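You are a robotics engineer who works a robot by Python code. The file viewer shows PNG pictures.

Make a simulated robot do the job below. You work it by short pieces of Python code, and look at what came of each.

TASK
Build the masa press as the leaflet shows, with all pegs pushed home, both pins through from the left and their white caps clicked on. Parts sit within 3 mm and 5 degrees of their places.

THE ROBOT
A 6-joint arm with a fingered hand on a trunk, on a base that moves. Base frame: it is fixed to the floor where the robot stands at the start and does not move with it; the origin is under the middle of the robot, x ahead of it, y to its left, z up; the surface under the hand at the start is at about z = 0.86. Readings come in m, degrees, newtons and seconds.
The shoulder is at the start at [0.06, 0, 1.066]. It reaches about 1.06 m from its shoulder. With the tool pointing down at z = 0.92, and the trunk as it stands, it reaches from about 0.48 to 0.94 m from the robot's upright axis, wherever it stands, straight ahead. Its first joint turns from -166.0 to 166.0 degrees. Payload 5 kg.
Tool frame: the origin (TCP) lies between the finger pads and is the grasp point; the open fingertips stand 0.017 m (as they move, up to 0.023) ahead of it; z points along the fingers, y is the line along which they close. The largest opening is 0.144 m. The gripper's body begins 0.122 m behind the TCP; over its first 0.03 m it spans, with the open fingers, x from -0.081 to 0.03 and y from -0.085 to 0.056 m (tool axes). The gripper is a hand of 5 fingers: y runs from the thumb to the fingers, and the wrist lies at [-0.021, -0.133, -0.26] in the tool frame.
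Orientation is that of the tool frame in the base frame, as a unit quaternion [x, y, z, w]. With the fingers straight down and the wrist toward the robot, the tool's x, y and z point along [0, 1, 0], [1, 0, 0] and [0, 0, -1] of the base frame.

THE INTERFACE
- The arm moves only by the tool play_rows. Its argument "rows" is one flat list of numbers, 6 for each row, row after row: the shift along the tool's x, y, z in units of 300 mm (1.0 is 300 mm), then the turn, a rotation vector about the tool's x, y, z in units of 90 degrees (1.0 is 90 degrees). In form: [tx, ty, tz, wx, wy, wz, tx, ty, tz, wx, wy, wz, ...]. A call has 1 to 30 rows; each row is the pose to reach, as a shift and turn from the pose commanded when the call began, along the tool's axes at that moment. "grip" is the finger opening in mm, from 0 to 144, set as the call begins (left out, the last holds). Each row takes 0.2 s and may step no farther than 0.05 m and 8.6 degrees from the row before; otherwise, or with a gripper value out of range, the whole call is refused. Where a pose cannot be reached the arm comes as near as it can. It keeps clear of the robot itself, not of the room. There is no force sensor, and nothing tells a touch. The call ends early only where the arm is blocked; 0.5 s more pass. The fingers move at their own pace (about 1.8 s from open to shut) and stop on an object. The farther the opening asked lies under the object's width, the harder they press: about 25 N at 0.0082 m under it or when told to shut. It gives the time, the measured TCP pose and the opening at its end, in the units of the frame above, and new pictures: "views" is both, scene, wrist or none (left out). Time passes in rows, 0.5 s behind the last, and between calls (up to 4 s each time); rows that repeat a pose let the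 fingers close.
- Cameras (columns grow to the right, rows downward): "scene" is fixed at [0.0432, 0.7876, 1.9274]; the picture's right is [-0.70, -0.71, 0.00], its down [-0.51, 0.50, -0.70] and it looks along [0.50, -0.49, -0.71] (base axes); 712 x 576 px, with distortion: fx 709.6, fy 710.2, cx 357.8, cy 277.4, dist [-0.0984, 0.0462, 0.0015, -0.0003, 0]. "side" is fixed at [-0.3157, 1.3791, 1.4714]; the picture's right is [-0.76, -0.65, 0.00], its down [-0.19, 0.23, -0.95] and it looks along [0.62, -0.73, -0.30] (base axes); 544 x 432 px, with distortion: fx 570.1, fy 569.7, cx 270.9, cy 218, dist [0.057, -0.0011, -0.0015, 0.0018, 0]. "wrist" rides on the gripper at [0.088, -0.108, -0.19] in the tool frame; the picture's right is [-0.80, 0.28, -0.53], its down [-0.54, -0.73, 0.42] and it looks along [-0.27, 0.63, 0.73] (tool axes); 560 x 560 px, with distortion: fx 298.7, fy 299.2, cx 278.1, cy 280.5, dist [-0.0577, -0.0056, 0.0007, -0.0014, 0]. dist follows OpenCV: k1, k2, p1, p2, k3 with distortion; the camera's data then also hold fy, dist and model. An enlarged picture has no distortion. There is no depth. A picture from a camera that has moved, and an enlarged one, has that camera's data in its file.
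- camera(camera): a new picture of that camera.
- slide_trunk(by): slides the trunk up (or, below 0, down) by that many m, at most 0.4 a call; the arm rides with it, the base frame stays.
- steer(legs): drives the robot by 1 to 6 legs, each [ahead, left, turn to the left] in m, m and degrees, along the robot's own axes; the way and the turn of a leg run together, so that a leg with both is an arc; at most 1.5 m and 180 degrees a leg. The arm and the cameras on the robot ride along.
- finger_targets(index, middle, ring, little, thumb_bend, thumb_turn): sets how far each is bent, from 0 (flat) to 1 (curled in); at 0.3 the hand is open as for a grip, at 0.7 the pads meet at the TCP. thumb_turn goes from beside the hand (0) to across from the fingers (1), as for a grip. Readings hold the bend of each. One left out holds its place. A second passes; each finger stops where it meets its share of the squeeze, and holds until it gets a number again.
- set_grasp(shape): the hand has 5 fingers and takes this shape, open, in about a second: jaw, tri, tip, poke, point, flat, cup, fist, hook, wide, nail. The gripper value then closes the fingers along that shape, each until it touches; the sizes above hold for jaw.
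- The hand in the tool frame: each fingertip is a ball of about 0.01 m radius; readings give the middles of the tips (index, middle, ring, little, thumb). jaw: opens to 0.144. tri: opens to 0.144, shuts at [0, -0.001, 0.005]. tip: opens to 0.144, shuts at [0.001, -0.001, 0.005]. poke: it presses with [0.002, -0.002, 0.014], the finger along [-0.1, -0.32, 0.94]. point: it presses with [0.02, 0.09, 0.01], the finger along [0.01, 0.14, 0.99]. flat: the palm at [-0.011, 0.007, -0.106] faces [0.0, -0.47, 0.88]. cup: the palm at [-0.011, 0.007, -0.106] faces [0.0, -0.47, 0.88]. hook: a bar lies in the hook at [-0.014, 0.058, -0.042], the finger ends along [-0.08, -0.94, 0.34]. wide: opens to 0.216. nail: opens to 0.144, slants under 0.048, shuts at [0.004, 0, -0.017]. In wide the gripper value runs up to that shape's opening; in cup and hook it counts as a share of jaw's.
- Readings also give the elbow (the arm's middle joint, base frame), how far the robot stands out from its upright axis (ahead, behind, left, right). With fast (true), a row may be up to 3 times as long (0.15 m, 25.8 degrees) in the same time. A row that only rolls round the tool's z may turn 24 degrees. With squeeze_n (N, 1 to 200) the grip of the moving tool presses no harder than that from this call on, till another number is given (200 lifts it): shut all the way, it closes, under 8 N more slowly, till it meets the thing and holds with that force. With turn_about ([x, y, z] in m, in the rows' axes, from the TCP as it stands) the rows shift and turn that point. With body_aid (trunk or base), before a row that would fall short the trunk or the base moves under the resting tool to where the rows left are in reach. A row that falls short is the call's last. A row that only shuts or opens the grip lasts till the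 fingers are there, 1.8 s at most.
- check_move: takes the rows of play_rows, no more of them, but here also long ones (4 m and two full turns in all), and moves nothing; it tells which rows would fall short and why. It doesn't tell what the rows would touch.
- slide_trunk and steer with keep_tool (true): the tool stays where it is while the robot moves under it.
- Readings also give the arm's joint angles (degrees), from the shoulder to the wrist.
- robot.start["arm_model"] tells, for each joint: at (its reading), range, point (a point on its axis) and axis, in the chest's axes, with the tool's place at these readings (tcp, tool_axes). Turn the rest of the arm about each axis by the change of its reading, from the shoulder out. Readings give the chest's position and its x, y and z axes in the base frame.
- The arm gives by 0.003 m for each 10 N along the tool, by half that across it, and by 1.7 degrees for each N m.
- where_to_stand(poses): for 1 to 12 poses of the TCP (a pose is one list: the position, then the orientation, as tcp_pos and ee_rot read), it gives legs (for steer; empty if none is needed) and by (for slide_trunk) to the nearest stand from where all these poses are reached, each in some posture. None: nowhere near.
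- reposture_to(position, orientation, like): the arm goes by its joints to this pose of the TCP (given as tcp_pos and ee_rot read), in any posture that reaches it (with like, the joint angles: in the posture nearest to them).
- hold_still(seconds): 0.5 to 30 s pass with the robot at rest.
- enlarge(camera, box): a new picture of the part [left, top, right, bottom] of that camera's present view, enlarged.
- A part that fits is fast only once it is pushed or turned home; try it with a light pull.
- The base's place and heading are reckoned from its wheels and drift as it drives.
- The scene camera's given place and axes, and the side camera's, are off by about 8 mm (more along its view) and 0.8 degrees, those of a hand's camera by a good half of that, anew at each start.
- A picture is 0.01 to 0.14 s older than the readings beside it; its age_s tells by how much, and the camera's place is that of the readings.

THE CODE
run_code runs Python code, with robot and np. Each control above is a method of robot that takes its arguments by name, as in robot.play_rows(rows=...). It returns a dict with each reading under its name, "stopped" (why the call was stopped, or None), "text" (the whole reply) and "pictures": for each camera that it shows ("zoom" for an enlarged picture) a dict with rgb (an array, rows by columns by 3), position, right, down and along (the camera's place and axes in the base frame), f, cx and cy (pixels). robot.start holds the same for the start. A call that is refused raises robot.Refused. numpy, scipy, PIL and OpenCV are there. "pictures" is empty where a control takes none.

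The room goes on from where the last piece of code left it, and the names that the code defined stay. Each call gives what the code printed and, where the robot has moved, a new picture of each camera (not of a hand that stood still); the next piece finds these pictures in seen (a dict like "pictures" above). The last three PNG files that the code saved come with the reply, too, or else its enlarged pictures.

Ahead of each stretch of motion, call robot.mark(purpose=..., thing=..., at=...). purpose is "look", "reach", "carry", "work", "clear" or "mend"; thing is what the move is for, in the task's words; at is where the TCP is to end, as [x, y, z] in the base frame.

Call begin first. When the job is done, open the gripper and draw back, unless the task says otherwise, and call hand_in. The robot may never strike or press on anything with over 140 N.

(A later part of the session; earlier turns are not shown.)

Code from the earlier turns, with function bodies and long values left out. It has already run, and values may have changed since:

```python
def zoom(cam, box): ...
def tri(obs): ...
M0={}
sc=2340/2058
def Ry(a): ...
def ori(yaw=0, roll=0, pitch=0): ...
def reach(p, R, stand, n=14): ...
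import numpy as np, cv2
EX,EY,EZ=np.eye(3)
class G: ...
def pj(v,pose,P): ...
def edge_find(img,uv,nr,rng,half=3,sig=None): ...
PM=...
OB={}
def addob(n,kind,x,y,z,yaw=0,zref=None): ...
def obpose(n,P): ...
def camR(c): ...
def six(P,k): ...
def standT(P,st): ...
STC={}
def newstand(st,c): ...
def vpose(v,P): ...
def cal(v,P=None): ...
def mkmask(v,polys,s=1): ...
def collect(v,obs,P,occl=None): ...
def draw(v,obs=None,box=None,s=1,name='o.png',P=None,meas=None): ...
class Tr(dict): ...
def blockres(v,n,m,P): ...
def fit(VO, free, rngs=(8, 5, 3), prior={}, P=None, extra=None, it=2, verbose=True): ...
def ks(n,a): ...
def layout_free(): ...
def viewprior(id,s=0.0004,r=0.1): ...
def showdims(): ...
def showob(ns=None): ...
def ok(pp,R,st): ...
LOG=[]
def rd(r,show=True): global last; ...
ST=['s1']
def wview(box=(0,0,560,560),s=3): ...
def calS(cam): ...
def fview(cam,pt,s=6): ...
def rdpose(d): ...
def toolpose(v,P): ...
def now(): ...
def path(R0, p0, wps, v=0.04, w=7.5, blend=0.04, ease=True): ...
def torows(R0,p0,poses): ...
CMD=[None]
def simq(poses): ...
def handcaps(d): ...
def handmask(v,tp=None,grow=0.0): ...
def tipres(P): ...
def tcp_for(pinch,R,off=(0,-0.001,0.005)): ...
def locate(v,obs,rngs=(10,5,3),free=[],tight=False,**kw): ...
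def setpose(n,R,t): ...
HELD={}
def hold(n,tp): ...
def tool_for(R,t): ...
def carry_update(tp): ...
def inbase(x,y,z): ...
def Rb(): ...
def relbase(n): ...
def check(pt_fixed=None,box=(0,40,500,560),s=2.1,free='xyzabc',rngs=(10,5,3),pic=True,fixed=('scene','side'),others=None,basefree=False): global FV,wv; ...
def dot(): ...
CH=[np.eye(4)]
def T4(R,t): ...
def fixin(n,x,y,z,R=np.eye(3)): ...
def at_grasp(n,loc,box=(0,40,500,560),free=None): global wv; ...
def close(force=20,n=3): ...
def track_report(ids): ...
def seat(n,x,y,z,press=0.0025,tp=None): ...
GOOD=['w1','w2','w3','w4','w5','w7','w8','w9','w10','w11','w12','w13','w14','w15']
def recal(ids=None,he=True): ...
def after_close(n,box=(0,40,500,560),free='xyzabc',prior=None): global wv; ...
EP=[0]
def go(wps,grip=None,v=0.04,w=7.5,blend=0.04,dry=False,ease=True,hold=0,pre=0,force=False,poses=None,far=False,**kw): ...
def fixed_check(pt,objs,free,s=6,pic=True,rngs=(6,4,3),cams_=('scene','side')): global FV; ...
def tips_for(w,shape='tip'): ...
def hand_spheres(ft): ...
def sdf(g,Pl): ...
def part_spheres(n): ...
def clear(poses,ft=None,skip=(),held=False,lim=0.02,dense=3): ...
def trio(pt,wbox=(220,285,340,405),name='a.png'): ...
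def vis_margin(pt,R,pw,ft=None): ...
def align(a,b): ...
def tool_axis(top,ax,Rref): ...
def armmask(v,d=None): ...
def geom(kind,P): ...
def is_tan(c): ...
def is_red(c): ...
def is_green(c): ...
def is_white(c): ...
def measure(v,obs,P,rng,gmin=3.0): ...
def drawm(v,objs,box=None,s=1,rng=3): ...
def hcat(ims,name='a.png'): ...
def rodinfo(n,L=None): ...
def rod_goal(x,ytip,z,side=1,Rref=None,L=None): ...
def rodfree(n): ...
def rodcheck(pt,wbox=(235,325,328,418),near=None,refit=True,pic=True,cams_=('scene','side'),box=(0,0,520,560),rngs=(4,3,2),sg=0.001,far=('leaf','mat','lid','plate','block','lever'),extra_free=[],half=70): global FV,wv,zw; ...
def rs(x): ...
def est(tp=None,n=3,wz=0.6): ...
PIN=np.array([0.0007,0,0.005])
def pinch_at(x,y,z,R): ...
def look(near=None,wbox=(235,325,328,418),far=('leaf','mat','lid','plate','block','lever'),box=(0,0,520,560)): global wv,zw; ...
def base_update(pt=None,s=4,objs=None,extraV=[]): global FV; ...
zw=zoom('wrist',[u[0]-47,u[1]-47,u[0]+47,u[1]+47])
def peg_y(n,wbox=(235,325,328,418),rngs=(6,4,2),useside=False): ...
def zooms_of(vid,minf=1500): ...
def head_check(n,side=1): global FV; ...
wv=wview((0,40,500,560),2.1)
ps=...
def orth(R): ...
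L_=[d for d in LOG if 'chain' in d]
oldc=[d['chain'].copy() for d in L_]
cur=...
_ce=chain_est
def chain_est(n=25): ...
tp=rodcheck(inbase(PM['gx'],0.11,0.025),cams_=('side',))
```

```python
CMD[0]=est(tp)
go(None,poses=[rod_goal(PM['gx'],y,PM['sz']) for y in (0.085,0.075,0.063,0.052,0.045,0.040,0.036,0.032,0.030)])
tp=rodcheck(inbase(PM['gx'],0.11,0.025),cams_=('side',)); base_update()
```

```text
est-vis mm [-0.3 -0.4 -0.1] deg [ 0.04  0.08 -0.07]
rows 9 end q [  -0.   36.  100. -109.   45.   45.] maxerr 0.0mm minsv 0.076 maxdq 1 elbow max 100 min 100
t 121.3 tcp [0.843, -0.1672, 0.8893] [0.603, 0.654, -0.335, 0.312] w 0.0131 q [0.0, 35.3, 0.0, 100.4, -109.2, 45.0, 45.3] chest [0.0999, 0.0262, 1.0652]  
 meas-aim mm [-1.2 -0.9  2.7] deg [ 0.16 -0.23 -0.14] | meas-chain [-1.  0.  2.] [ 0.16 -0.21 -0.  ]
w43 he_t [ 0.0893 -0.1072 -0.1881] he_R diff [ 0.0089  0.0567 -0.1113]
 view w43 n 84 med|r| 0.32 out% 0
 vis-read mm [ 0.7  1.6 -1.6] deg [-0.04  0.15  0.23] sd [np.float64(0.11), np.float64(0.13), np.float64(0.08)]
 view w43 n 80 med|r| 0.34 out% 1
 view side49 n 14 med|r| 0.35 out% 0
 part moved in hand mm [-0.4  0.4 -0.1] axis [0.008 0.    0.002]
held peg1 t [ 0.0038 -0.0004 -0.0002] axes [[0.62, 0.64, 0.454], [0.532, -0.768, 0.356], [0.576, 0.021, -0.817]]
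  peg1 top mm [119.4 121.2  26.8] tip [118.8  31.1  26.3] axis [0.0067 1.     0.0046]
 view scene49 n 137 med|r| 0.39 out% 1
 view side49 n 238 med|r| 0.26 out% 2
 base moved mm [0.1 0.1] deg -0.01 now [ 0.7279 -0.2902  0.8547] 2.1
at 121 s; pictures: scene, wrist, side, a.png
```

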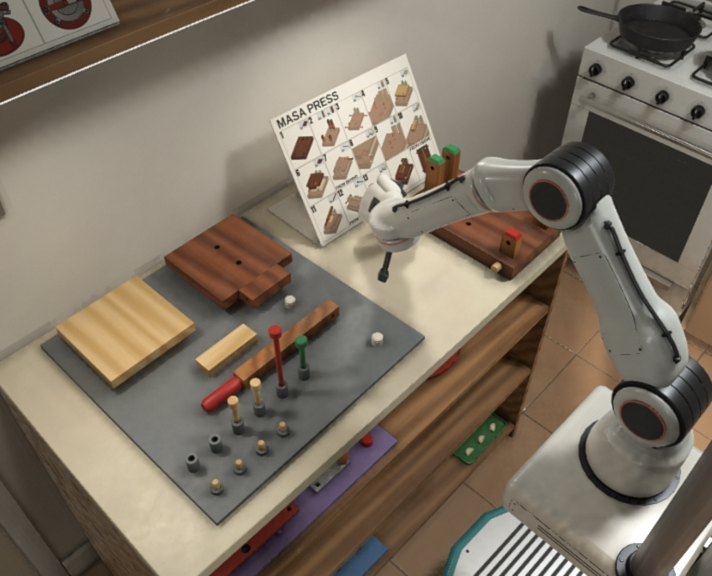

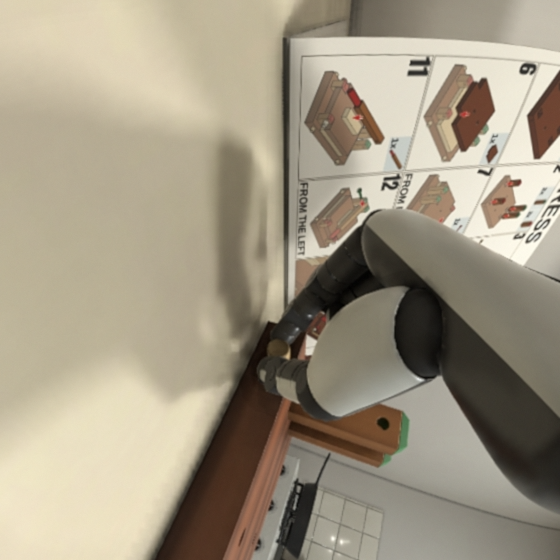

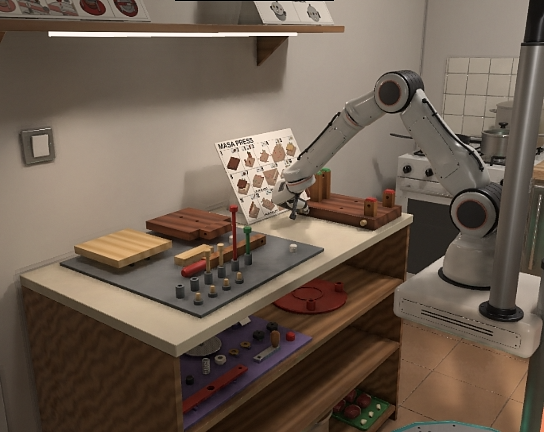

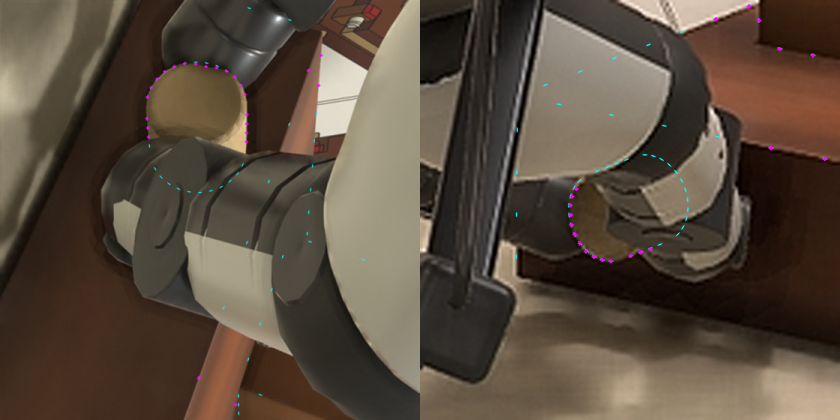

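```python
def side_head(n,y0=None,pic=False):
    v=fview('side',inbase(PM[n+'.x'],0.11,0.025)); v.update(rd=last,col=True); handmask(v,now(),grow=0.002); armmask(v)
    if y0: PM[n+'.y']=y0
    fit([(v,[n])],[n+'.y'],rngs=(6,3,2),verbose=False); print(' side camera: head top y',round(PM[n+'.y']*1000,2))
    u=pj(v,vpose(v,PM),inbase(PM[n+'.x'],0.115,0.025)[None])[0][0].astype(int); return drawm(v,[n],(u[0]-45,u[1]-45,u[0]+45,u[1]+45),4)
fixin('peg1',0.1198,0.1212,0.0262,align(EZ,EY)); ims=[side_head('peg1')]
CMD[0]=est(tp); R0,p0=CMD[0]
go(None,poses=[pinch_at(PM['gx']+0.0005,0.1185,PM['sz'],R0)]*2,grip=23)
close(20,1); ims.append(side_head('peg1'))
go(None,poses=[pinch_at(PM['gx']+0.0005,y,PM['sz'],R0) for y in (0.1165,0.114,0.112,0.1105)])
base_update(); tp=look(wbox=None); GOOD.remove(wv['id']); ims.append(side_head('peg1',0.117)); hcat(ims)
```

```text
side camera: head top y 120.11
 est-vis mm [ 0.1 -0.3 -0.1] deg [-0.03  0.01 -0.07]
rows 2 end q [  -0.   36.  100. -109.   45.   45.] maxerr 0.0mm minsv 0.076 maxdq 0 elbow max 100 min 100
t 122.2 tcp [0.8444, -0.1634, 0.8874] [0.601, 0.654, -0.336, 0.313] w 0.0201 q [-0.4, 35.5, 0.0, 100.2, -109.1, 45.3, 45.3] chest [0.1, 0.026, 1.0652]  
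 meas-aim mm [-0.  -1.   0.1] deg [-0.14 -0.1  -0.07] | meas-chain [ 0.   0.1 -0. ] [-0.04 -0.11  0.12]
rows 1 end q [  -0.   36.  100. -109.   45.   45.] maxerr 0.0mm minsv 0.076 maxdq 0 elbow max 100 min 100
t 123.5 tcp [0.8441, -0.1634, 0.8874] [0.602, 0.654, -0.336, 0.312] w 0.0151 q [-0.4, 35.4, 0.0, 100.2, -109.1, 45.4, 45.3] chest [0.0999, 0.026, 1.0652]  
 meas-aim mm [-0.3 -1.   0.1] deg [-0.04 -0.06 -0.18] | meas-chain [-0.2  0.1  0. ] [ 0.05 -0.06  0.01]
 tips [0.0009, 0.0159, 0.0056] [0.0, -0.017, 0.0031]
 side camera: head top y 125.73
rows 4 end q [   0.   36.  100. -109.   45.   45.] maxerr 0.0mm minsv 0.075 maxdq 0 elbow max 100 min 100
t 124.5 tcp [0.8446, -0.1659, 0.8881] [0.602, 0.654, -0.336, 0.312] w 0.0156 q [0.1, 35.6, 0.0, 99.9, -109.0, 45.0, 45.1] chest [0.0989, 0.0261, 1.0656]  
 meas-aim mm [-0.1  4.5  0.8] deg [-0.04 -0.06 -0.18] | meas-chain [0.  5.5 0.7] [ 0.04 -0.05  0.  ]
 view scene52 n 133 med|r| 0.41 out% 1
 view side52 n 240 med|r| 0.25 out% 2
 base moved mm [-0.  0.] deg 0.0 now [ 0.7279 -0.2902  0.8547] 2.1
w44 he_t [ 0.0865 -0.1081 -0.1893] he_R diff [-0.031   0.2123 -0.0098]
 view w44 n 83 med|r| 0.32 out% 0
 vis-read mm [ 0.5 -0.  -1.1] deg [0.02 0.1  0.11] sd [np.float64(0.12), np.float64(0.13), np.float64(0.08)]
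 pinch in base mm [121.3 114.9  25.5]
 side camera: head top y 123.32
at 125 s; pictures: scene, wrist, side, a.png
```

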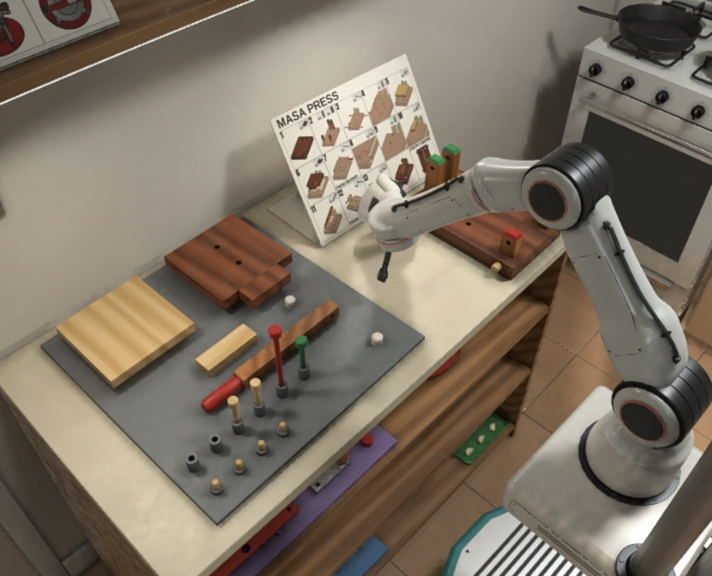

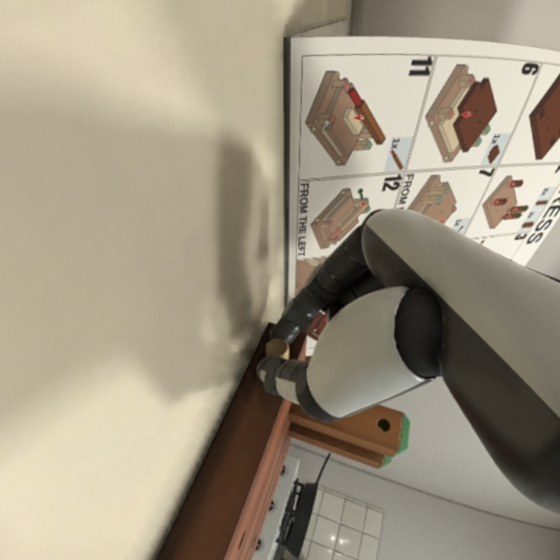

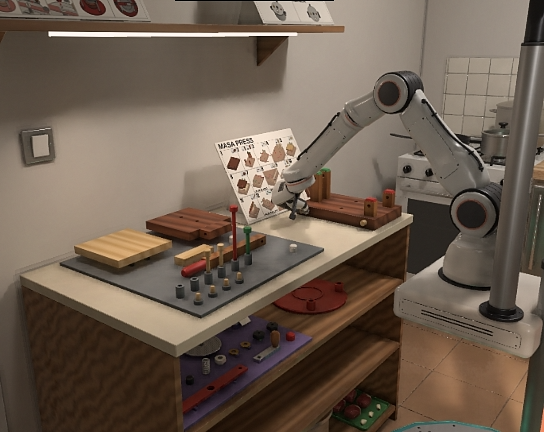

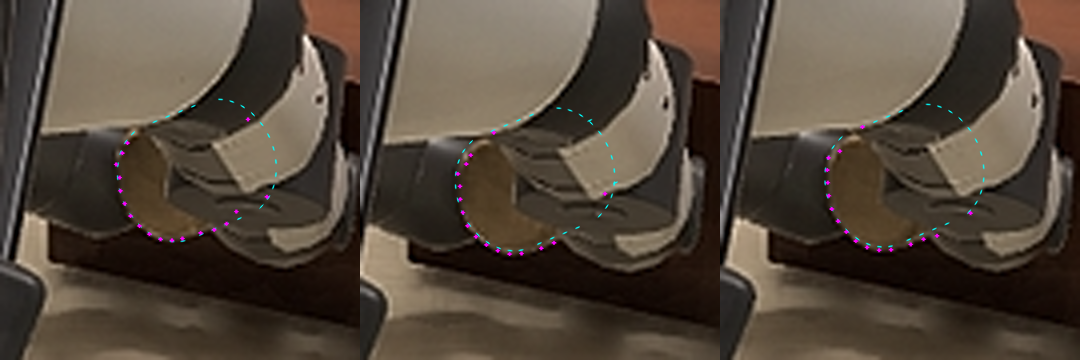

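```python
R0,p0=CMD[0]
go(None,poses=[pinch_at(PM['gx']+0.0005,y,PM['sz'],R0) for y in (0.1145,0.1155,0.126,0.142)],grip=30)
ims=[side_head('peg1',0.123)]
go(None,poses=[pinch_at(PM['gx']+0.0015,y,PM['sz'],R0) for y in (0.142,0.139,0.135,0.131,0.128,0.126,0.125)],grip=0,squeeze_n=15)
base_update(); tp=look(wbox=None); GOOD.remove(wv['id']); print(last['fingertips']); ims.append(side_head('peg1',0.116)); hcat(ims)
```

```text
rows 4 end q [  -3.   36.  100. -107.   47.   44.] maxerr 0.0mm minsv 0.075 maxdq 2 elbow max 100 min 100
t 125.8 tcp [0.8437, -0.1399, 0.888] [0.601, 0.654, -0.336, 0.313] w 0.0316 q [-2.9, 35.4, 0.0, 100.3, -107.8, 47.5, 44.5] chest [0.1001, 0.0257, 1.0657]  
 meas-aim mm [ 0.2 -1.   0.7] deg [-0.14 -0.1  -0.07] | meas-chain [0.3 0.  0.6] [-0.05 -0.08  0.1 ]
 side camera: head top y 124.02
rows 7 end q [  -1.   36.  100. -108.   46.   45.] maxerr 0.0mm minsv 0.077 maxdq 0 elbow max 100 min 100
t 127.7 tcp [0.8463, -0.1552, 0.8872] [0.602, 0.654, -0.336, 0.312] w 0.0 q [-1.2, 35.7, 0.0, 99.9, -108.4, 46.0, 44.7] chest [0.0999, 0.026, 1.0658]  
 meas-aim mm [ 1.2  0.6 -0.1] deg [-0.04 -0.06 -0.18] | meas-chain [ 1.2  1.7 -0.2] [ 0.05 -0.04 -0.01]
 view scene54 n 128 med|r| 0.38 out% 2
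 view side54 n 245 med|r| 0.26 out% 2
 base moved mm [-0. -0.] deg -0.01 now [ 0.7279 -0.2903  0.8547] 2.1
w45 he_t [ 0.0867 -0.1092 -0.1893] he_R diff [-0.0551  0.211  -0.054 ]
 view w45 n 90 med|r| 0.43 out% 0
 vis-read mm [-0.2  1.3 -0.7] deg [0.01 0.07 0.07] sd [np.float64(0.13), np.float64(0.12), np.float64(0.08)]
 pinch in base mm [122.7 126.9  25. ]
[[0.0025, 0.0063, 0.0063], [-0.0117, -0.0059, -0.0677], [-0.0346, -0.0095, -0.0788], [-0.0521, -0.012, -0.0884], [0.0, -0.0127, 0.0047]]
 side camera: head top y 118.52
at 128 s; pictures: scene, wrist, side, a.png
```

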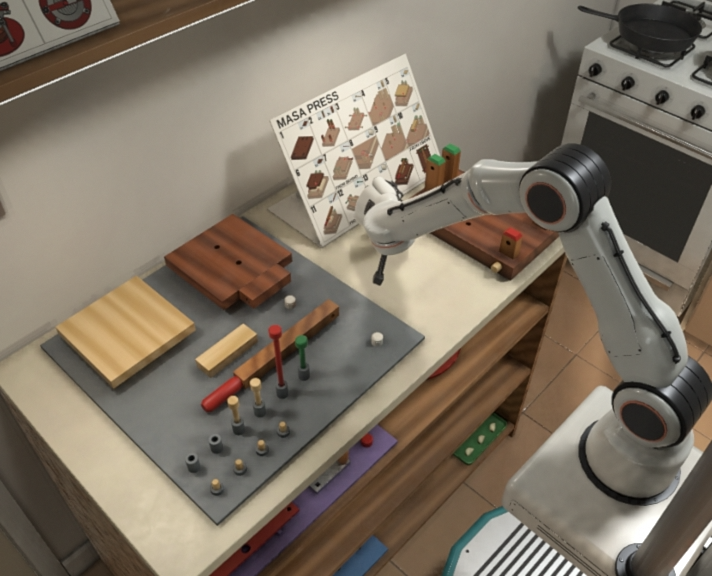

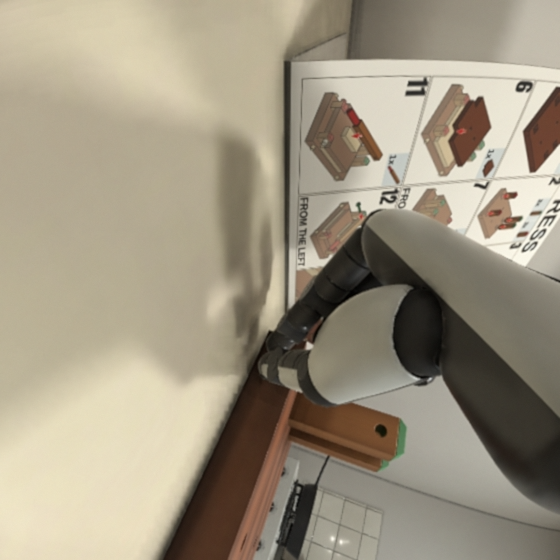

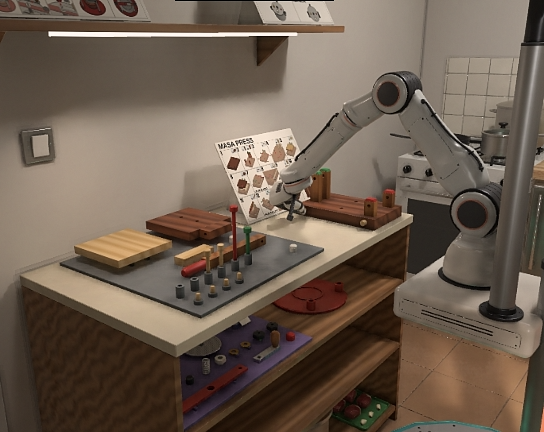

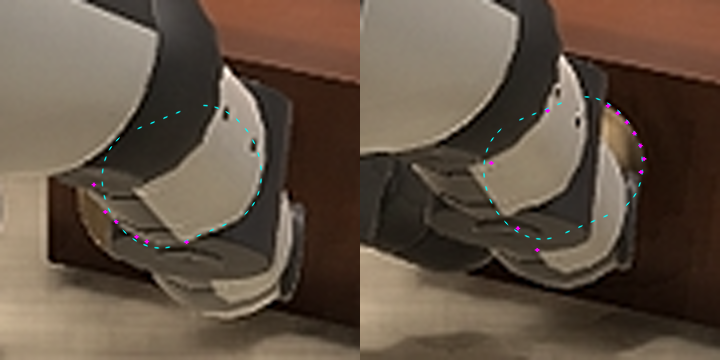

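```python
go(None,poses=[pinch_at(PM['gx']+0.0015,y,PM['sz'],R0) for y in (0.1237,0.1225)])
base_update(); tp=look(wbox=None); GOOD.remove(wv['id']); print(last['fingertips']); hcat([ims[-1],side_head('peg1',0.117)])
```

```text
rows 2 end q [  -1.   36.  100. -109.   46.   45.] maxerr 0.0mm minsv 0.077 maxdq 0 elbow max 100 min 100
t 128.6 tcp [0.8451, -0.1562, 0.8874] [0.601, 0.655, -0.336, 0.313] w 0.0 q [-1.1, 35.5, 0.0, 100.0, -108.5, 45.8, 44.8] chest [0.1001, 0.0262, 1.0658]  
 meas-aim mm [-0.1  2.2  0.1] deg [-0.1  -0.06 -0.  ] | meas-chain [-0.1  3.2 -0. ] [-0.02 -0.03  0.16]
 view scene55 n 128 med|r| 0.4 out% 2
 view side55 n 243 med|r| 0.26 out% 2
 base moved mm [0. 0.] deg 0.01 now [ 0.7279 -0.2902  0.8547] 2.11
w46 he_t [ 0.0872 -0.1074 -0.1907] he_R diff [0.024  0.3117 0.0999]
 view w46 n 90 med|r| 0.32 out% 1
 vis-read mm [ 0.8  0.9 -0.1] deg [0.14 0.01 0.06] sd [np.float64(0.13), np.float64(0.12), np.float64(0.08)]
 pinch in base mm [122.5 125.6  25.8]
[[0.0028, 0.0025, 0.0053], [-0.0121, -0.005, -0.0721], [-0.0352, -0.0088, -0.0826], [-0.0519, -0.0116, -0.0926], [0.001, -0.013, 0.0048]]
 side camera: head top y 118.52
at 129 s; pictures: scene, wrist, side, a.png
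```

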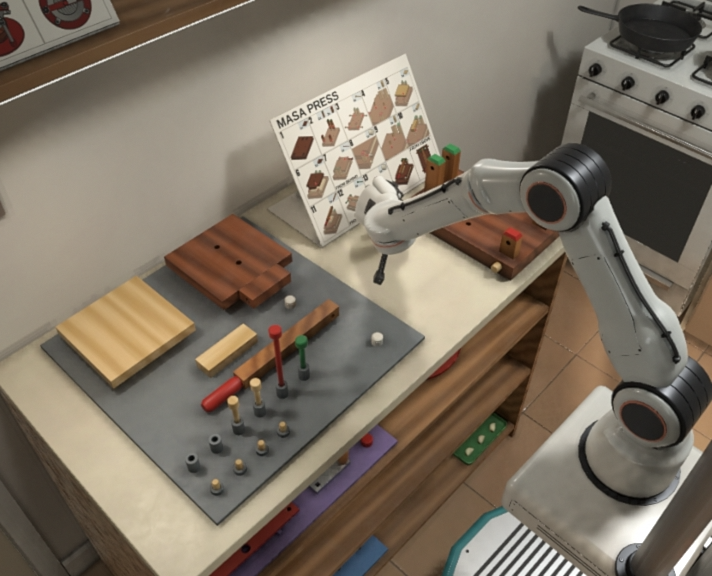

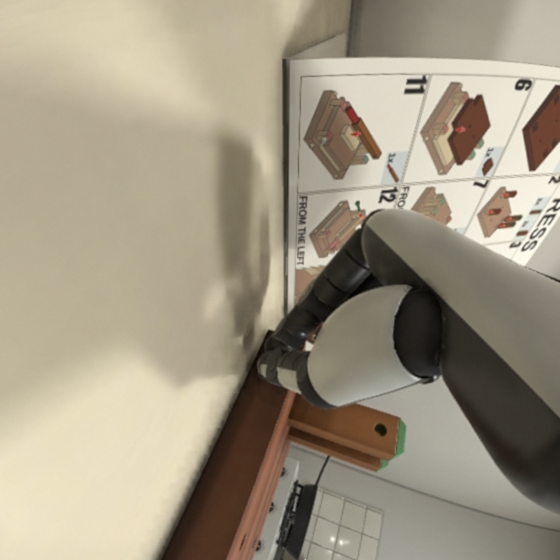

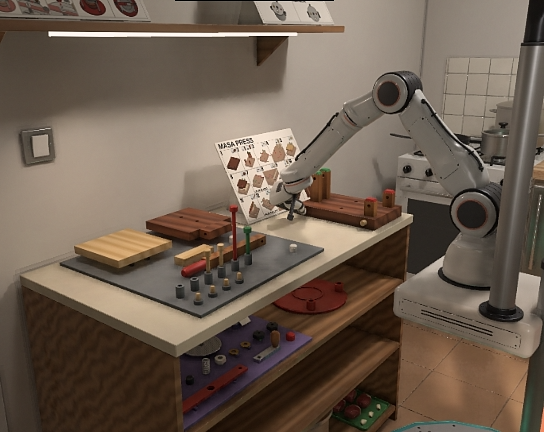

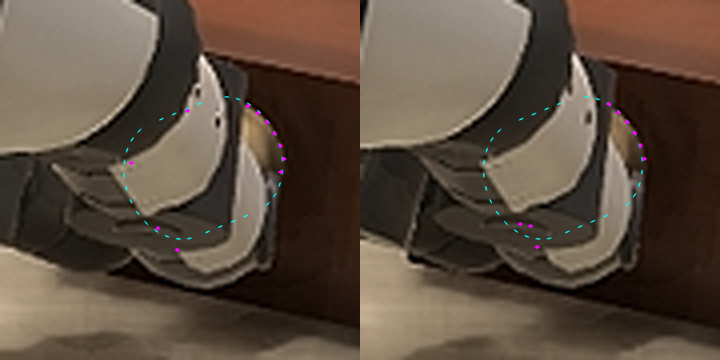

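```python
print('stove',tri([(cal(M0['scene']),np.array((1973,124))*sc),(cal(M0['side']),(1872,586))]),tri([(cal(M0['scene']),np.array((2035,100))*sc),(cal(M0['side']),(1922,547))]))
fixin('peg1',0.1205,0.1165,0.025,align(EZ,EY))
for STB in [(0.12,-0.13,0,1.065),(0.15,-0.13,0,1.065)]:
  print(STB)
  for n in ('peg3','peg4'):
    t=obpose(n,PM)[1]
    for yaw in (60,75,90,105):
        Rg=ori(yaw,-58); pg=tcp_for(t-[0,0,0.007],Rg,PIN); print(n,yaw,reach(pg,Rg,STB)[0::2],reach(pg,Rg,STB)[1],clear([(pg,Rg)],tips_for(0.032),skip=[n],lim=0.014))
  for x in (PM['rx'],PM['gx']):
    for pit in (0,-12):
        Ri=Rb()@Ry(pit)@ori(0,32)
        for y in (-0.20,-0.115):
            pi_=tcp_for(inbase(x,y,PM['sz']),Ri,PIN); print(round(x,2),pit,y,reach(pi_,Ri,STB)[:3],clear([(pi_,Ri)],tips_for(0.018),lim=0.02))
```

```text
stove (array([ 1.0208, -1.2072,  0.7763]), [np.float64(0.0008819178312215613), np.float64(0.0008819178312217975)]) (array([ 0.9628, -1.1959,  0.8271]), [np.float64(0.0008610282061158224), np.float64(0.0008610282061157435)])
(0.12, -0.13, 0, 1.065)
peg3 60 (array([ -67.,   41.,   83., -100.,   56.,   30.]), np.float64(0.086)) 0.0 [(11.3, 'peg4', 'thumbtip', 0)]
peg3 75 (array([ -63.,   33.,   96., -114.,   39.,   45.]), np.float64(0.066)) 0.0 [(6.4, 'peg4', 'thumbtip', 0)]
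peg3 90 (array([ -58.,   28.,  104., -145.,   25.,   72.]), np.float64(0.047)) 0.0 [(2.6, 'peg4', 'thumbtip', 0)]
peg3 105 (array([ -51.,   26.,  109., -164.,   24.,  115.]), np.float64(0.047)) 0.1896 [(-3.9, 'peg4', 'thumbtip', 0)]
peg4 60 (array([ -65.,   35.,   94., -105.,   54.,   37.]), np.float64(0.088)) 0.0 [(-7.7, 'peg3', 'indextip', 0)]
peg4 75 (array([ -60.,   28.,  105., -122.,   38.,   52.]), np.float64(0.066)) 0.0 [(-8.0, 'peg3', 'indextip', 0)]
peg4 90 (array([ -54.,   23.,  112., -156.,   27.,   81.]), np.float64(0.051)) 0.0 [(-0.5, 'peg3', 'indextip', 0), (11.3, 'rpin', 'thumbtip', 0)]
peg4 105 (array([ -48.,   21.,  118., -164.,   29.,  117.]), np.float64(0.055)) 0.2303 [(4.2, 'rpin', 'thumbtip', 0), (4.9, 'peg3', 'indextip', 0)]
-0.12 0 -0.2 (array([  60.,   41.,   86.,   27.,   83., -101.]), np.float64(0.0), np.float64(0.109)) []
-0.12 0 -0.115 (array([  55.,   31.,  103.,   34.,   75., -101.]), np.float64(0.0), np.float64(0.122)) [(4.4, 'base', 'indextip', 0), (13.5, 'table', 'indextip', 0)]
-0.12 -12 -0.2 (array([  63.,   41.,   91.,   36.,   86., -116.]), np.float64(0.0), np.float64(0.115)) []
-0.12 -12 -0.115 (array([  59.,   32.,  107.,   44.,   79., -119.]), np.float64(0.0), np.float64(0.126)) [(4.4, 'base', 'indextip', 0), (10.3, 'table', 'thumbtip', 0)]
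0.12 0 -0.2 (array([ 43.,  71.,  32.,  23.,  89., -73.]), np.float64(0.0), np.float64(0.037)) []
0.12 0 -0.115 (array([ 39.,  55.,  61.,  33.,  74., -76.]), np.float64(0.0), np.float64(0.079)) [(4.4, 'base', 'indextip', 0), (13.5, 'table', 'indextip', 0)]
0.12 -12 -0.2 (array([ 46.,  64.,  50.,  40.,  81., -89.]), np.float64(0.0), np.float64(0.065)) []
0.12 -12 -0.115 (array([ 41.,  52.,  72.,  49.,  71., -94.]), np.float64(0.0), np.float64(0.09)) [(4.4, 'base', 'indextip', 0), (10.3, 'table', 'thumbtip', 0)]
(0.15, -0.13, 0, 1.065)
peg3 60 (array([ -69.,   39.,   86., -101.,   59.,   31.]), np.float64(0.09)) 0.0 [(11.3, 'peg4', 'thumbtip', 0)]
peg3 75 (array([ -66.,   32.,   99., -114.,   42.,   45.]), np.float64(0.071)) 0.0 [(6.4, 'peg4', 'thumbtip', 0)]
peg3 90 (array([ -60.,   26.,  108., -142.,   28.,   69.]), np.float64(0.051)) 0.0 [(2.6, 'peg4', 'thumbtip', 0)]
peg3 105 (array([ -54.,   24.,  113., -164.,   25.,  109.]), np.float64(0.048)) 0.1554 [(-3.9, 'peg4', 'thumbtip', 0)]
peg4 60 (array([ -67.,   33.,   97., -105.,   56.,   37.]), np.float64(0.092)) 0.0 [(-7.7, 'peg3', 'indextip', 0)]
peg4 75 (array([ -63.,   26.,  108., -121.,   41.,   52.]), np.float64(0.07)) 0.0 [(-8.0, 'peg3', 'indextip', 0)]
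peg4 90 (array([ -57.,   21.,  116., -153.,   29.,   78.]), np.float64(0.054)) 0.0 [(-0.5, 'peg3', 'indextip', 0), (11.3, 'rpin', 'thumbtip', 0)]
peg4 105 (array([ -50.,   19.,  121., -164.,   29.,  112.]), np.float64(0.055)) 0.1998 [(4.2, 'rpin', 'thumbtip', 0), (4.9, 'peg3', 'indextip', 0)]
-0.12 0 -0.2 (array([  62.,   39.,   90.,   26.,   84., -103.]), np.float64(0.0), np.float64(0.113)) []
-0.12 0 -0.115 (array([  58.,   29.,  106.,   33.,   76., -104.]), np.float64(0.0), np.float64(0.125)) [(4.4, 'base', 'indextip', 0), (13.5, 'table', 'indextip', 0)]
-0.12 -12 -0.2 (array([  66.,   39.,   94.,   35.,   88., -119.]), np.float64(0.0), np.float64(0.118)) []
-0.12 -12 -0.115 (array([  62.,   30.,  110.,   42.,   81., -122.]), np.float64(0.0), np.float64(0.129)) [(4.4, 'base', 'indextip', 0), (10.3, 'table', 'thumbtip', 0)]
0.12 0 -0.2 (array([ 45.,  63.,  46.,  25.,  85., -78.]), np.float64(0.0), np.float64(0.059)) []
0.12 0 -0.115 (array([ 40.,  50.,  69.,  34.,  73., -79.]), np.float64(0.0), np.float64(0.088)) [(4.4, 'base', 'indextip', 0), (13.5, 'table', 'indextip', 0)]
0.12 -12 -0.2 (array([ 48.,  59.,  58.,  41.,  80., -94.]), np.float64(0.0), np.float64(0.077)) []
0.12 -12 -0.115 (array([ 43.,  48.,  78.,  50.,  71., -98.]), np.float64(0.0), np.float64(0.097)) [(4.4, 'base', 'indextip', 0), (10.3, 'table', 'thumbtip', 0)]
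at 129 s; pictures: none, as the robot has not moved
```

```python
t=obpose('peg3',PM)[1]; Rg=ori(56,-58); pg=tcp_for(t-[0,0,0.007],Rg,PIN); R0,p0=CMD[0]
wps=[(p0+[0,0.03,0.003],R0),((0.82,-0.08,0.98),R0),((0.73,0.12,1.10),ori(28,-56)),((0.675,0.36,1.11),ori(52,-58)),(pg+[-0.005,0,0.11],Rg),(pg+[0,0,0.035],Rg)]
ps=go(wps,v=0.046,blend=0.03,dry=True); print(clear(ps[1:],tips_for(0.034),skip=['peg1'],lim=0.03),clear([(pg,Rg)],tips_for(0.034),skip=['peg3']))
robot.mark(purpose='reach',thing='third peg',at=list(pg))
go(wps,grip=34,v=0.046,blend=0.03)
tp=at_grasp('peg3',[0,0,-0.007],box=(0,0,520,560)); GOOD.append(wv['id']); recal()
head_check('peg1')
```

```text
rows 20 end q [ -59.   22.  108. -107.   52.   39.] maxerr 0.0mm minsv 0.079 maxdq 7 elbow max 119 min 100
[(23.9, 'peg3', 'indextip', 18), (26.8, 'peg4', 'thumbtip', 18)] [(12.4, 'peg4', 'thumbtip', 0)]
rows 20 end q [ -59.   22.  108. -107.   52.   39.] maxerr 0.0mm minsv 0.079 maxdq 7 elbow max 119 min 100
t 133.7 tcp [0.6714, 0.453, 0.9905] [0.256, 0.836, -0.141, 0.465] w 0.0327 q [-58.5, 21.5, 0.0, 108.6, -107.8, 52.2, 39.8] chest [0.0994, 0.0271, 1.0663]  
 meas-aim mm [-1.  -0.2 -1.3] deg [ 0.01 -0.17 -0.13] | meas-chain [-0.8  0.8 -1.4] [ 0.02 -0.09  0.03]
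w47 he_t [ 0.0869 -0.1085 -0.1884] he_R diff [0.1122 0.1678 0.0759]
 view w47 n 905 med|r| 0.49 out% 3
 vis-read mm [-0.4  0.7 -0.8] deg [-0.   -0.07 -0.01] sd [np.float64(0.04), np.float64(0.02), np.float64(0.03)]
peg3 point in tool mm [28.   0.2 23.5] tips [-0.0006, 0.0269, 0.0058] [0.0, -0.0288, 0.005]
he [ 5.4 -3.4 -5.2] [-0.45  0.64 -0.41] rms mm [0.73 0.78 0.5 ] deg [0.07 0.09 0.09]
s1 [ 0.5  0.4 -3.8] [-0.03  0.03 -0.13]
 view scene56 n 103 med|r| 0.18 out% 0
 view side56 n 30 med|r| 0.16 out% 0
peg1 [121.  116.   24.8] [np.float64(0.22), np.float64(0.27), np.float64(0.23)] base [ 0.7277 -0.29    0.8547] 2.1483056163051493
at 134 s; pictures: scene, wrist, side, dot.png, a.png
```

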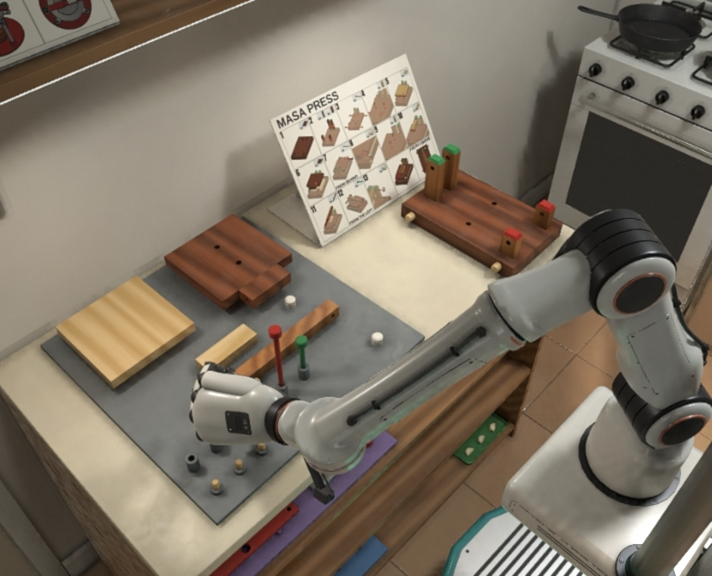

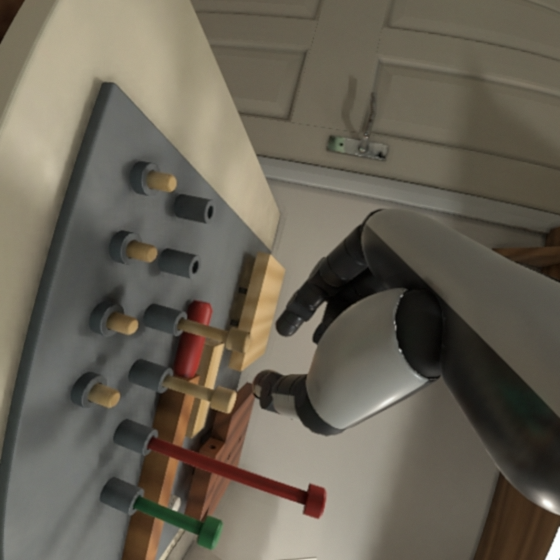

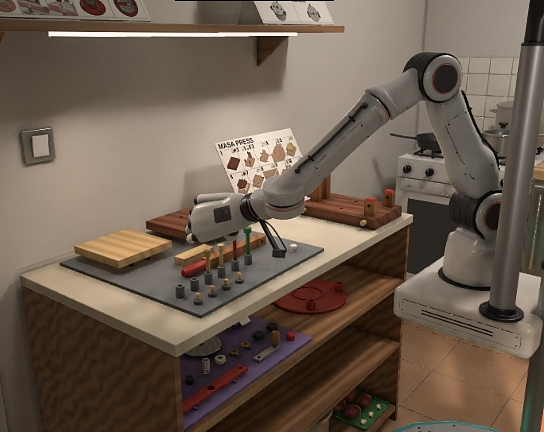

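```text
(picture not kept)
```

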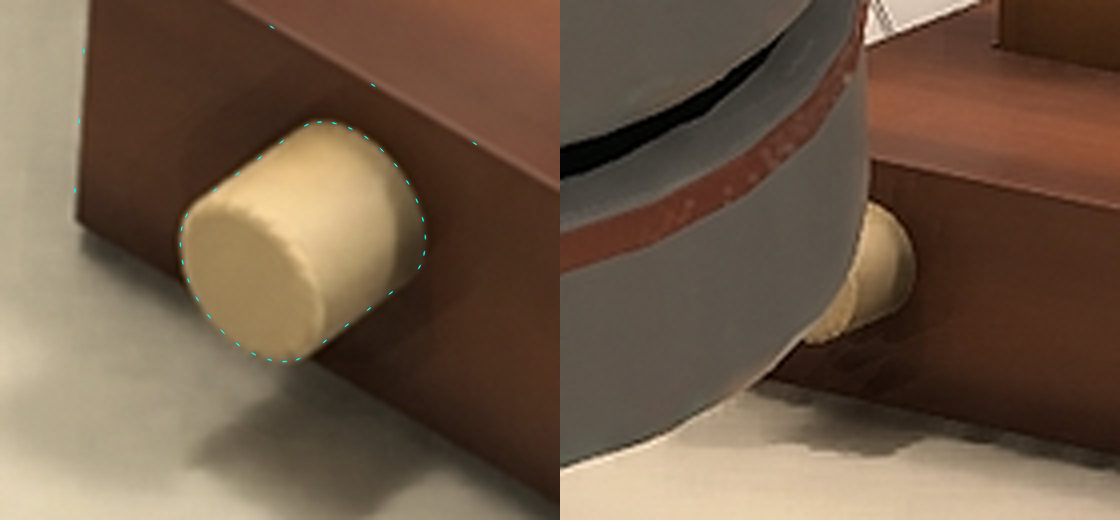

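```python
base_update()
tp=toolpose(wv,PM); CMD[0]=est(tp)
go([(pg+[0,0,0.02],Rg),(pg,Rg)],v=0.012,blend=0.005)
close(20,2)
def rod_after_close(n,wbox=(170,290,330,450)):
    global wv,zw
    wv=wview((0,0,520,560),2.1); tp=locate(wv,[k for k in OB if k!=n]); GOOD.append(wv['id']); R0,t0=obpose(n,PM)
    zw=zoom('wrist',wbox); zw.update(cam='wrist',id=wv['id'],st=wv['st'],rd=wv['rd'],col=True,rs=1.5,sig=0.8); handmask(zw,grow=-0.003)
    F=rodfree(n); L=PM[{'peg':'pgL','rpin':'rpL','gpin':'gpL','dowel':'dwL','cap':'cpH'}[OB[n]['kind']]]; tip0=t0-R0[:,2]*L
    def foot(P): R,t=obpose(n,P); return (t-R[:,2]*L-tip0)/0.0005
    fit([(zw,[n])],F,rngs=(5,3,2),extra=[foot],prior={k:(PM[k],0.0015 if k[-1] in 'xyz' else 0.03) for k in F}); R,t=obpose(n,PM); print(' moved mm',((t-t0)*1000).round(1),'axis',R[:,2]); hold(n,tp)
    hcat([drawm(zw,[n])]); return tp
tp=rod_after_close('peg3')
```

```text
view scene56 n 282 med|r| 0.36 out% 1
 view side56 n 188 med|r| 0.3 out% 3
 base moved mm [ 0.1 -0.2] deg -0.03 now [ 0.7278 -0.2902  0.8547] 2.12
 est-vis mm [ 0.2 -0.3  0.4] deg [0.   0.04 0.  ]
rows 5 end q [ -58.   25.  109. -112.   53.   45.] maxerr 0.0mm minsv 0.089 maxdq 2 elbow max 109 min 108
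t 135.5 tcp [0.6723, 0.4523, 0.9581] [0.251, 0.838, -0.143, 0.463] w 0.0327 q [-58.3, 24.4, 0.0, 109.4, -111.3, 52.0, 44.5] chest [0.0994, 0.0272, 1.0663]  
 meas-aim mm [ 0.1 -0.9  0.7] deg [-0.36  0.29  0.29] | meas-chain [-0.2  0.1 -0.4] [-0.33  0.15  0.26]
rows 2 end q [ -58.   25.  109. -112.   53.   45.] maxerr 0.0mm minsv 0.089 maxdq 1 elbow max 109 min 109
t 137.2 tcp [0.6723, 0.4527, 0.9582] [0.251, 0.838, -0.142, 0.464] w 0.0124 q [-58.3, 24.5, 0.0, 109.4, -111.3, 52.0, 44.5] chest [0.0994, 0.0272, 1.0663]  
 meas-aim mm [ 0.1 -0.5  0.8] deg [-0.29  0.17  0.36] | meas-chain [ 0.   0.4 -0.1] [-0.24  0.02  0.3 ]
 tips [0.0011, 0.0137, 0.006] [0.0001, -0.0188, 0.004]
w48 he_t [ 0.0881 -0.1097 -0.1902] he_R diff [ 0.0348  0.113  -0.0802]
 view w48 n 759 med|r| 0.5 out% 1
 vis-read mm [-0.5  0.9 -0.5] deg [-0.07 -0.04 -0.09] sd [np.float64(0.04), np.float64(0.02), np.float64(0.02)]
 view w48 n 21 med|r| 0.54 out% 0
 view x n 3 med|r| 0.24 out% 0
 moved mm [-0.3 -1.8  0. ] axis [-0.0015 -0.0179  0.9998]
held peg3 t [-0.0057 -0.0017  0.0026] axes [[-0.444, 0.555, 0.703], [0.274, 0.831, -0.484], [-0.853, -0.022, -0.521]]
at 137 s; pictures: scene, wrist, side, a.png
```

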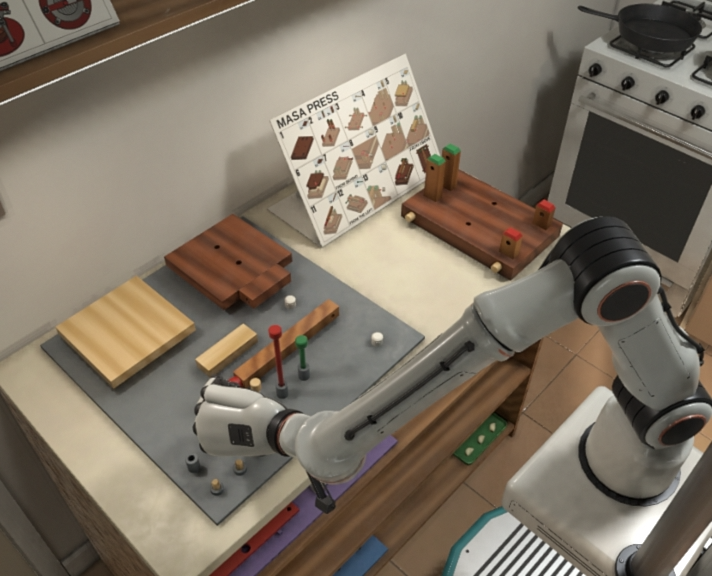

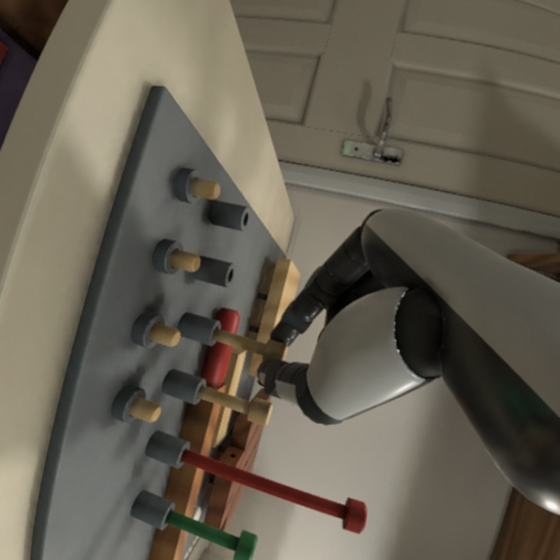

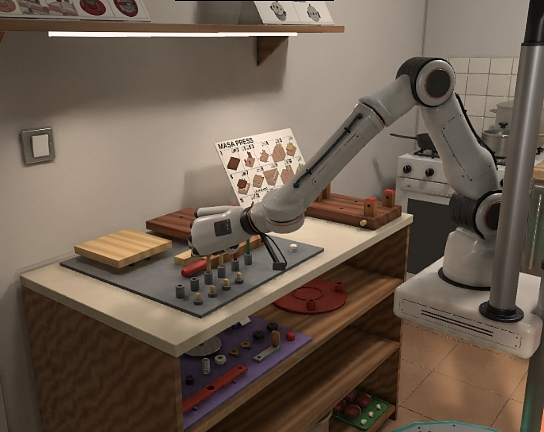

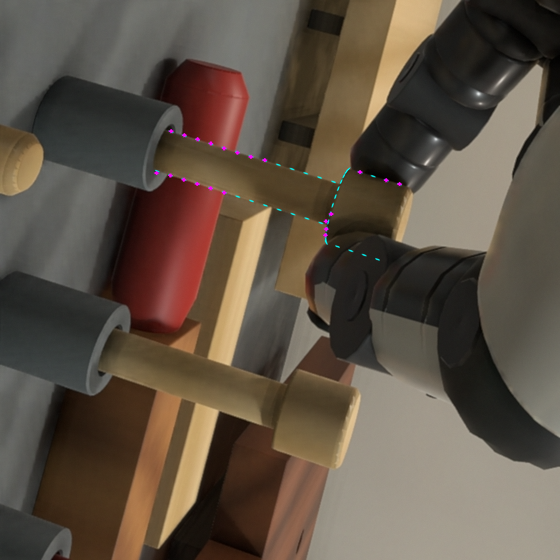

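```python
R0,p0=CMD[0]
Ri=Rb()@Ry(-10)@ori(0,32); _,Rr=tool_axis(np.zeros(3),-Rb()[:,1],Ri)
ps=[(p0+[0,0,z],R0) for z in (0.006,0.016,0.03)]
ps+=path(R0,ps[-1][0],[(p0+[0,0,0.06],R0),(p0+[-0.005,0,0.19],R0),((0.69,0.25,1.17),ori(42,-38)),((0.73,-0.05,1.13),Ry(-5)@ori(18,2)),((0.77,-0.33,1.06),Rr)],v=0.046,blend=0.03)
go(None,poses=ps,dry=True); print(clear(ps[3:],held=True,skip=['ps3'],lim=0.03))
robot.mark(purpose='carry',thing='third peg',at=list(tool_axis(inbase(PM['gx'],-0.121,PM['sz']),-Rb()[:,1],Ri)[0]))
go(None,poses=ps)
R,t=now(); tp=rodcheck(t+R@(HELD['t']-HELD['R'][:,2]*0.05),wbox=(170,290,330,450),rngs=(10,6,3,2),sg=0.002,half=130)
```

```text
rows 26 end q [ 49.  45.  56.  29.  93. -84.] maxerr 0.0mm minsv 0.071 maxdq 14 elbow max 109 min 56
[(22.6, 'rpin', 'PART', 6)]
rows 26 end q [ 49.  45.  56.  29.  93. -84.] maxerr 0.0mm minsv 0.071 maxdq 14 elbow max 109 min 56
t 143.5 tcp [0.7692, -0.3314, 1.0632] [0.639, 0.715, 0.247, -0.138] w 0.0123 q [49.0, 45.2, 0.0, 55.6, 28.9, 93.3, -84.6] chest [0.1, 0.0244, 1.0673]  
 meas-aim mm [-1.  -2.4 -0.7] deg [ 0.22 -0.15  0.05] | meas-chain [-1.  -1.3 -1.5] [ 0.14 -0.09 -0.08]
w49 he_t [ 0.0867 -0.1053 -0.1896] he_R diff [0.1727 0.1493 0.0585]
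 view w49 n 448 med|r| 0.36 out% 2
 vis-read mm [ 1.  -1.6 -0.3] deg [0.02 0.12 0.09] sd [np.float64(0.07), np.float64(0.05), np.float64(0.1)]
 view w49 n 459 med|r| 0.32 out% 1
 view scene59 n 74 med|r| 0.25 out% 0
 view side59 n 72 med|r| 0.21 out% 1
 part moved in hand mm [-0.3  0.2  0.7] axis [0.021 0.001 0.008]
held peg3 t [-0.0051 -0.002   0.0021] axes [[-0.436, 0.556, 0.708], [0.291, 0.831, -0.473], [-0.851, -0.0, -0.524]]
  peg3 top mm [ 39.5 -48.6 199.5] tip [ 37.4  41.5 199.2] axis [ 0.0235 -0.9997  0.0034]
at 144 s; pictures: scene, wrist, side, a.png
```

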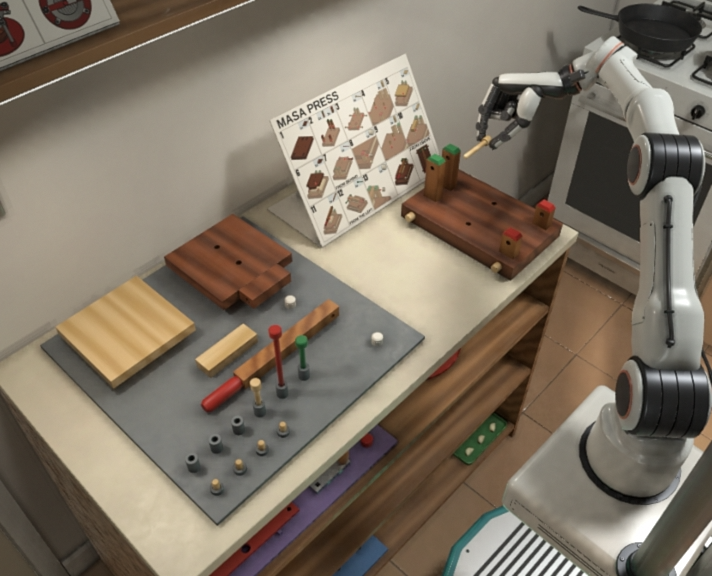

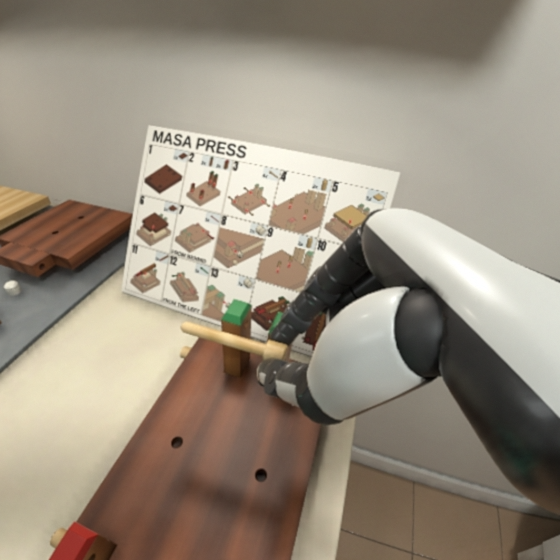

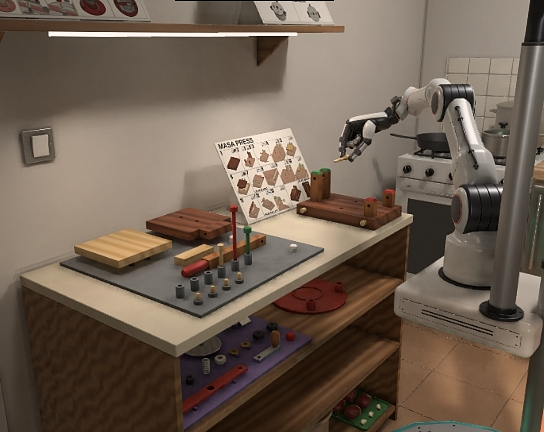

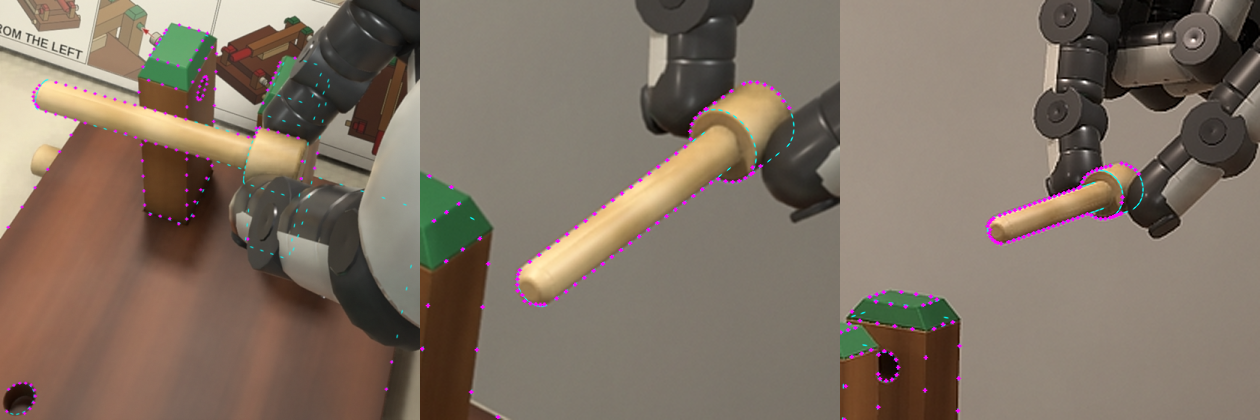

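```python
NS=[1]
def drive(legs,**kw):
    old=ST[0]; r=rd(robot.steer(legs=legs,**kw)); print(r['robot x, y, heading'])
    if r['stopped']: print(r['text'])
    NS[0]+=1; s=f's{NS[0]}'; STC[s]=STC[old].copy()
    for a in 'xyzabc': PM[s+'.'+a]=PM[old+'.'+a]
    ST[0]=s; EP[0]+=1; CMD[0]=None; LOG[-1].update(chain=CH[0].copy(),st=s,ep=EP[0]); return r
def relocate(obs=None,rngs=(25,18,12,8,5,3),box=(0,0,520,560)):
    global wv
    wv=wview(box,2.1); handmask(wv); n=HELD.get('n'); obs=obs or [k for k in OB if k!=n]
    if n: carry_update(toolpose(wv,PM))
    pr={k:(0,0.008 if k[-1] in 'xy' else 0.002 if k[-1]=='z' else 0.015 if k[-1]=='c' else 0.004) for k in ks(wv['id'],'xyzabc')}
    fit([(wv,obs)],ks(wv['id'],'xyzabc'),rngs=rngs,prior=pr); d=six(PM,wv['id']); print(' vis-read mm',(d[:3]*1000).round(1),'deg',np.degrees(d[3:]).round(2))
    GOOD.append(wv['id']); recal(he=False); tp=toolpose(wv,PM)
    if n: carry_update(tp)
    return tp
drive([[0.03,-0.155,0]])
tp=relocate(); draw(wv,s=0.7,name='a.png')
```

```text
t 145.3 tcp [0.7991, -0.4864, 1.0625] [0.64, 0.715, 0.246, -0.139] w 0.0123 q [49.0, 45.2, 0.0, 55.6, 28.8, 93.3, -84.5] chest [0.1288, -0.1306, 1.0662]  
[0.1283, -0.1338, -0.2]
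w50 he_t [ 0.0861 -0.1086 -0.1899] he_R diff [-0.0682  0.2408  0.0014]
 view w50 n 430 med|r| 0.34 out% 1
 vis-read mm [ 1.5 -0.4 -0.1] deg [0.07 0.01 0.16]
he [ 5.4 -3.4 -5.2] [-0.45  0.64 -0.41] rms mm [0.73 0.8  0.49] deg [0.07 0.09 0.08]
s1 [ 0.5  0.4 -3.7] [-0.03  0.04 -0.13]
s2 [ 0.6 -1.9 -3.7] [-0.02  0.03  0.03]
at 145 s; pictures: scene, wrist, side, a.png
```

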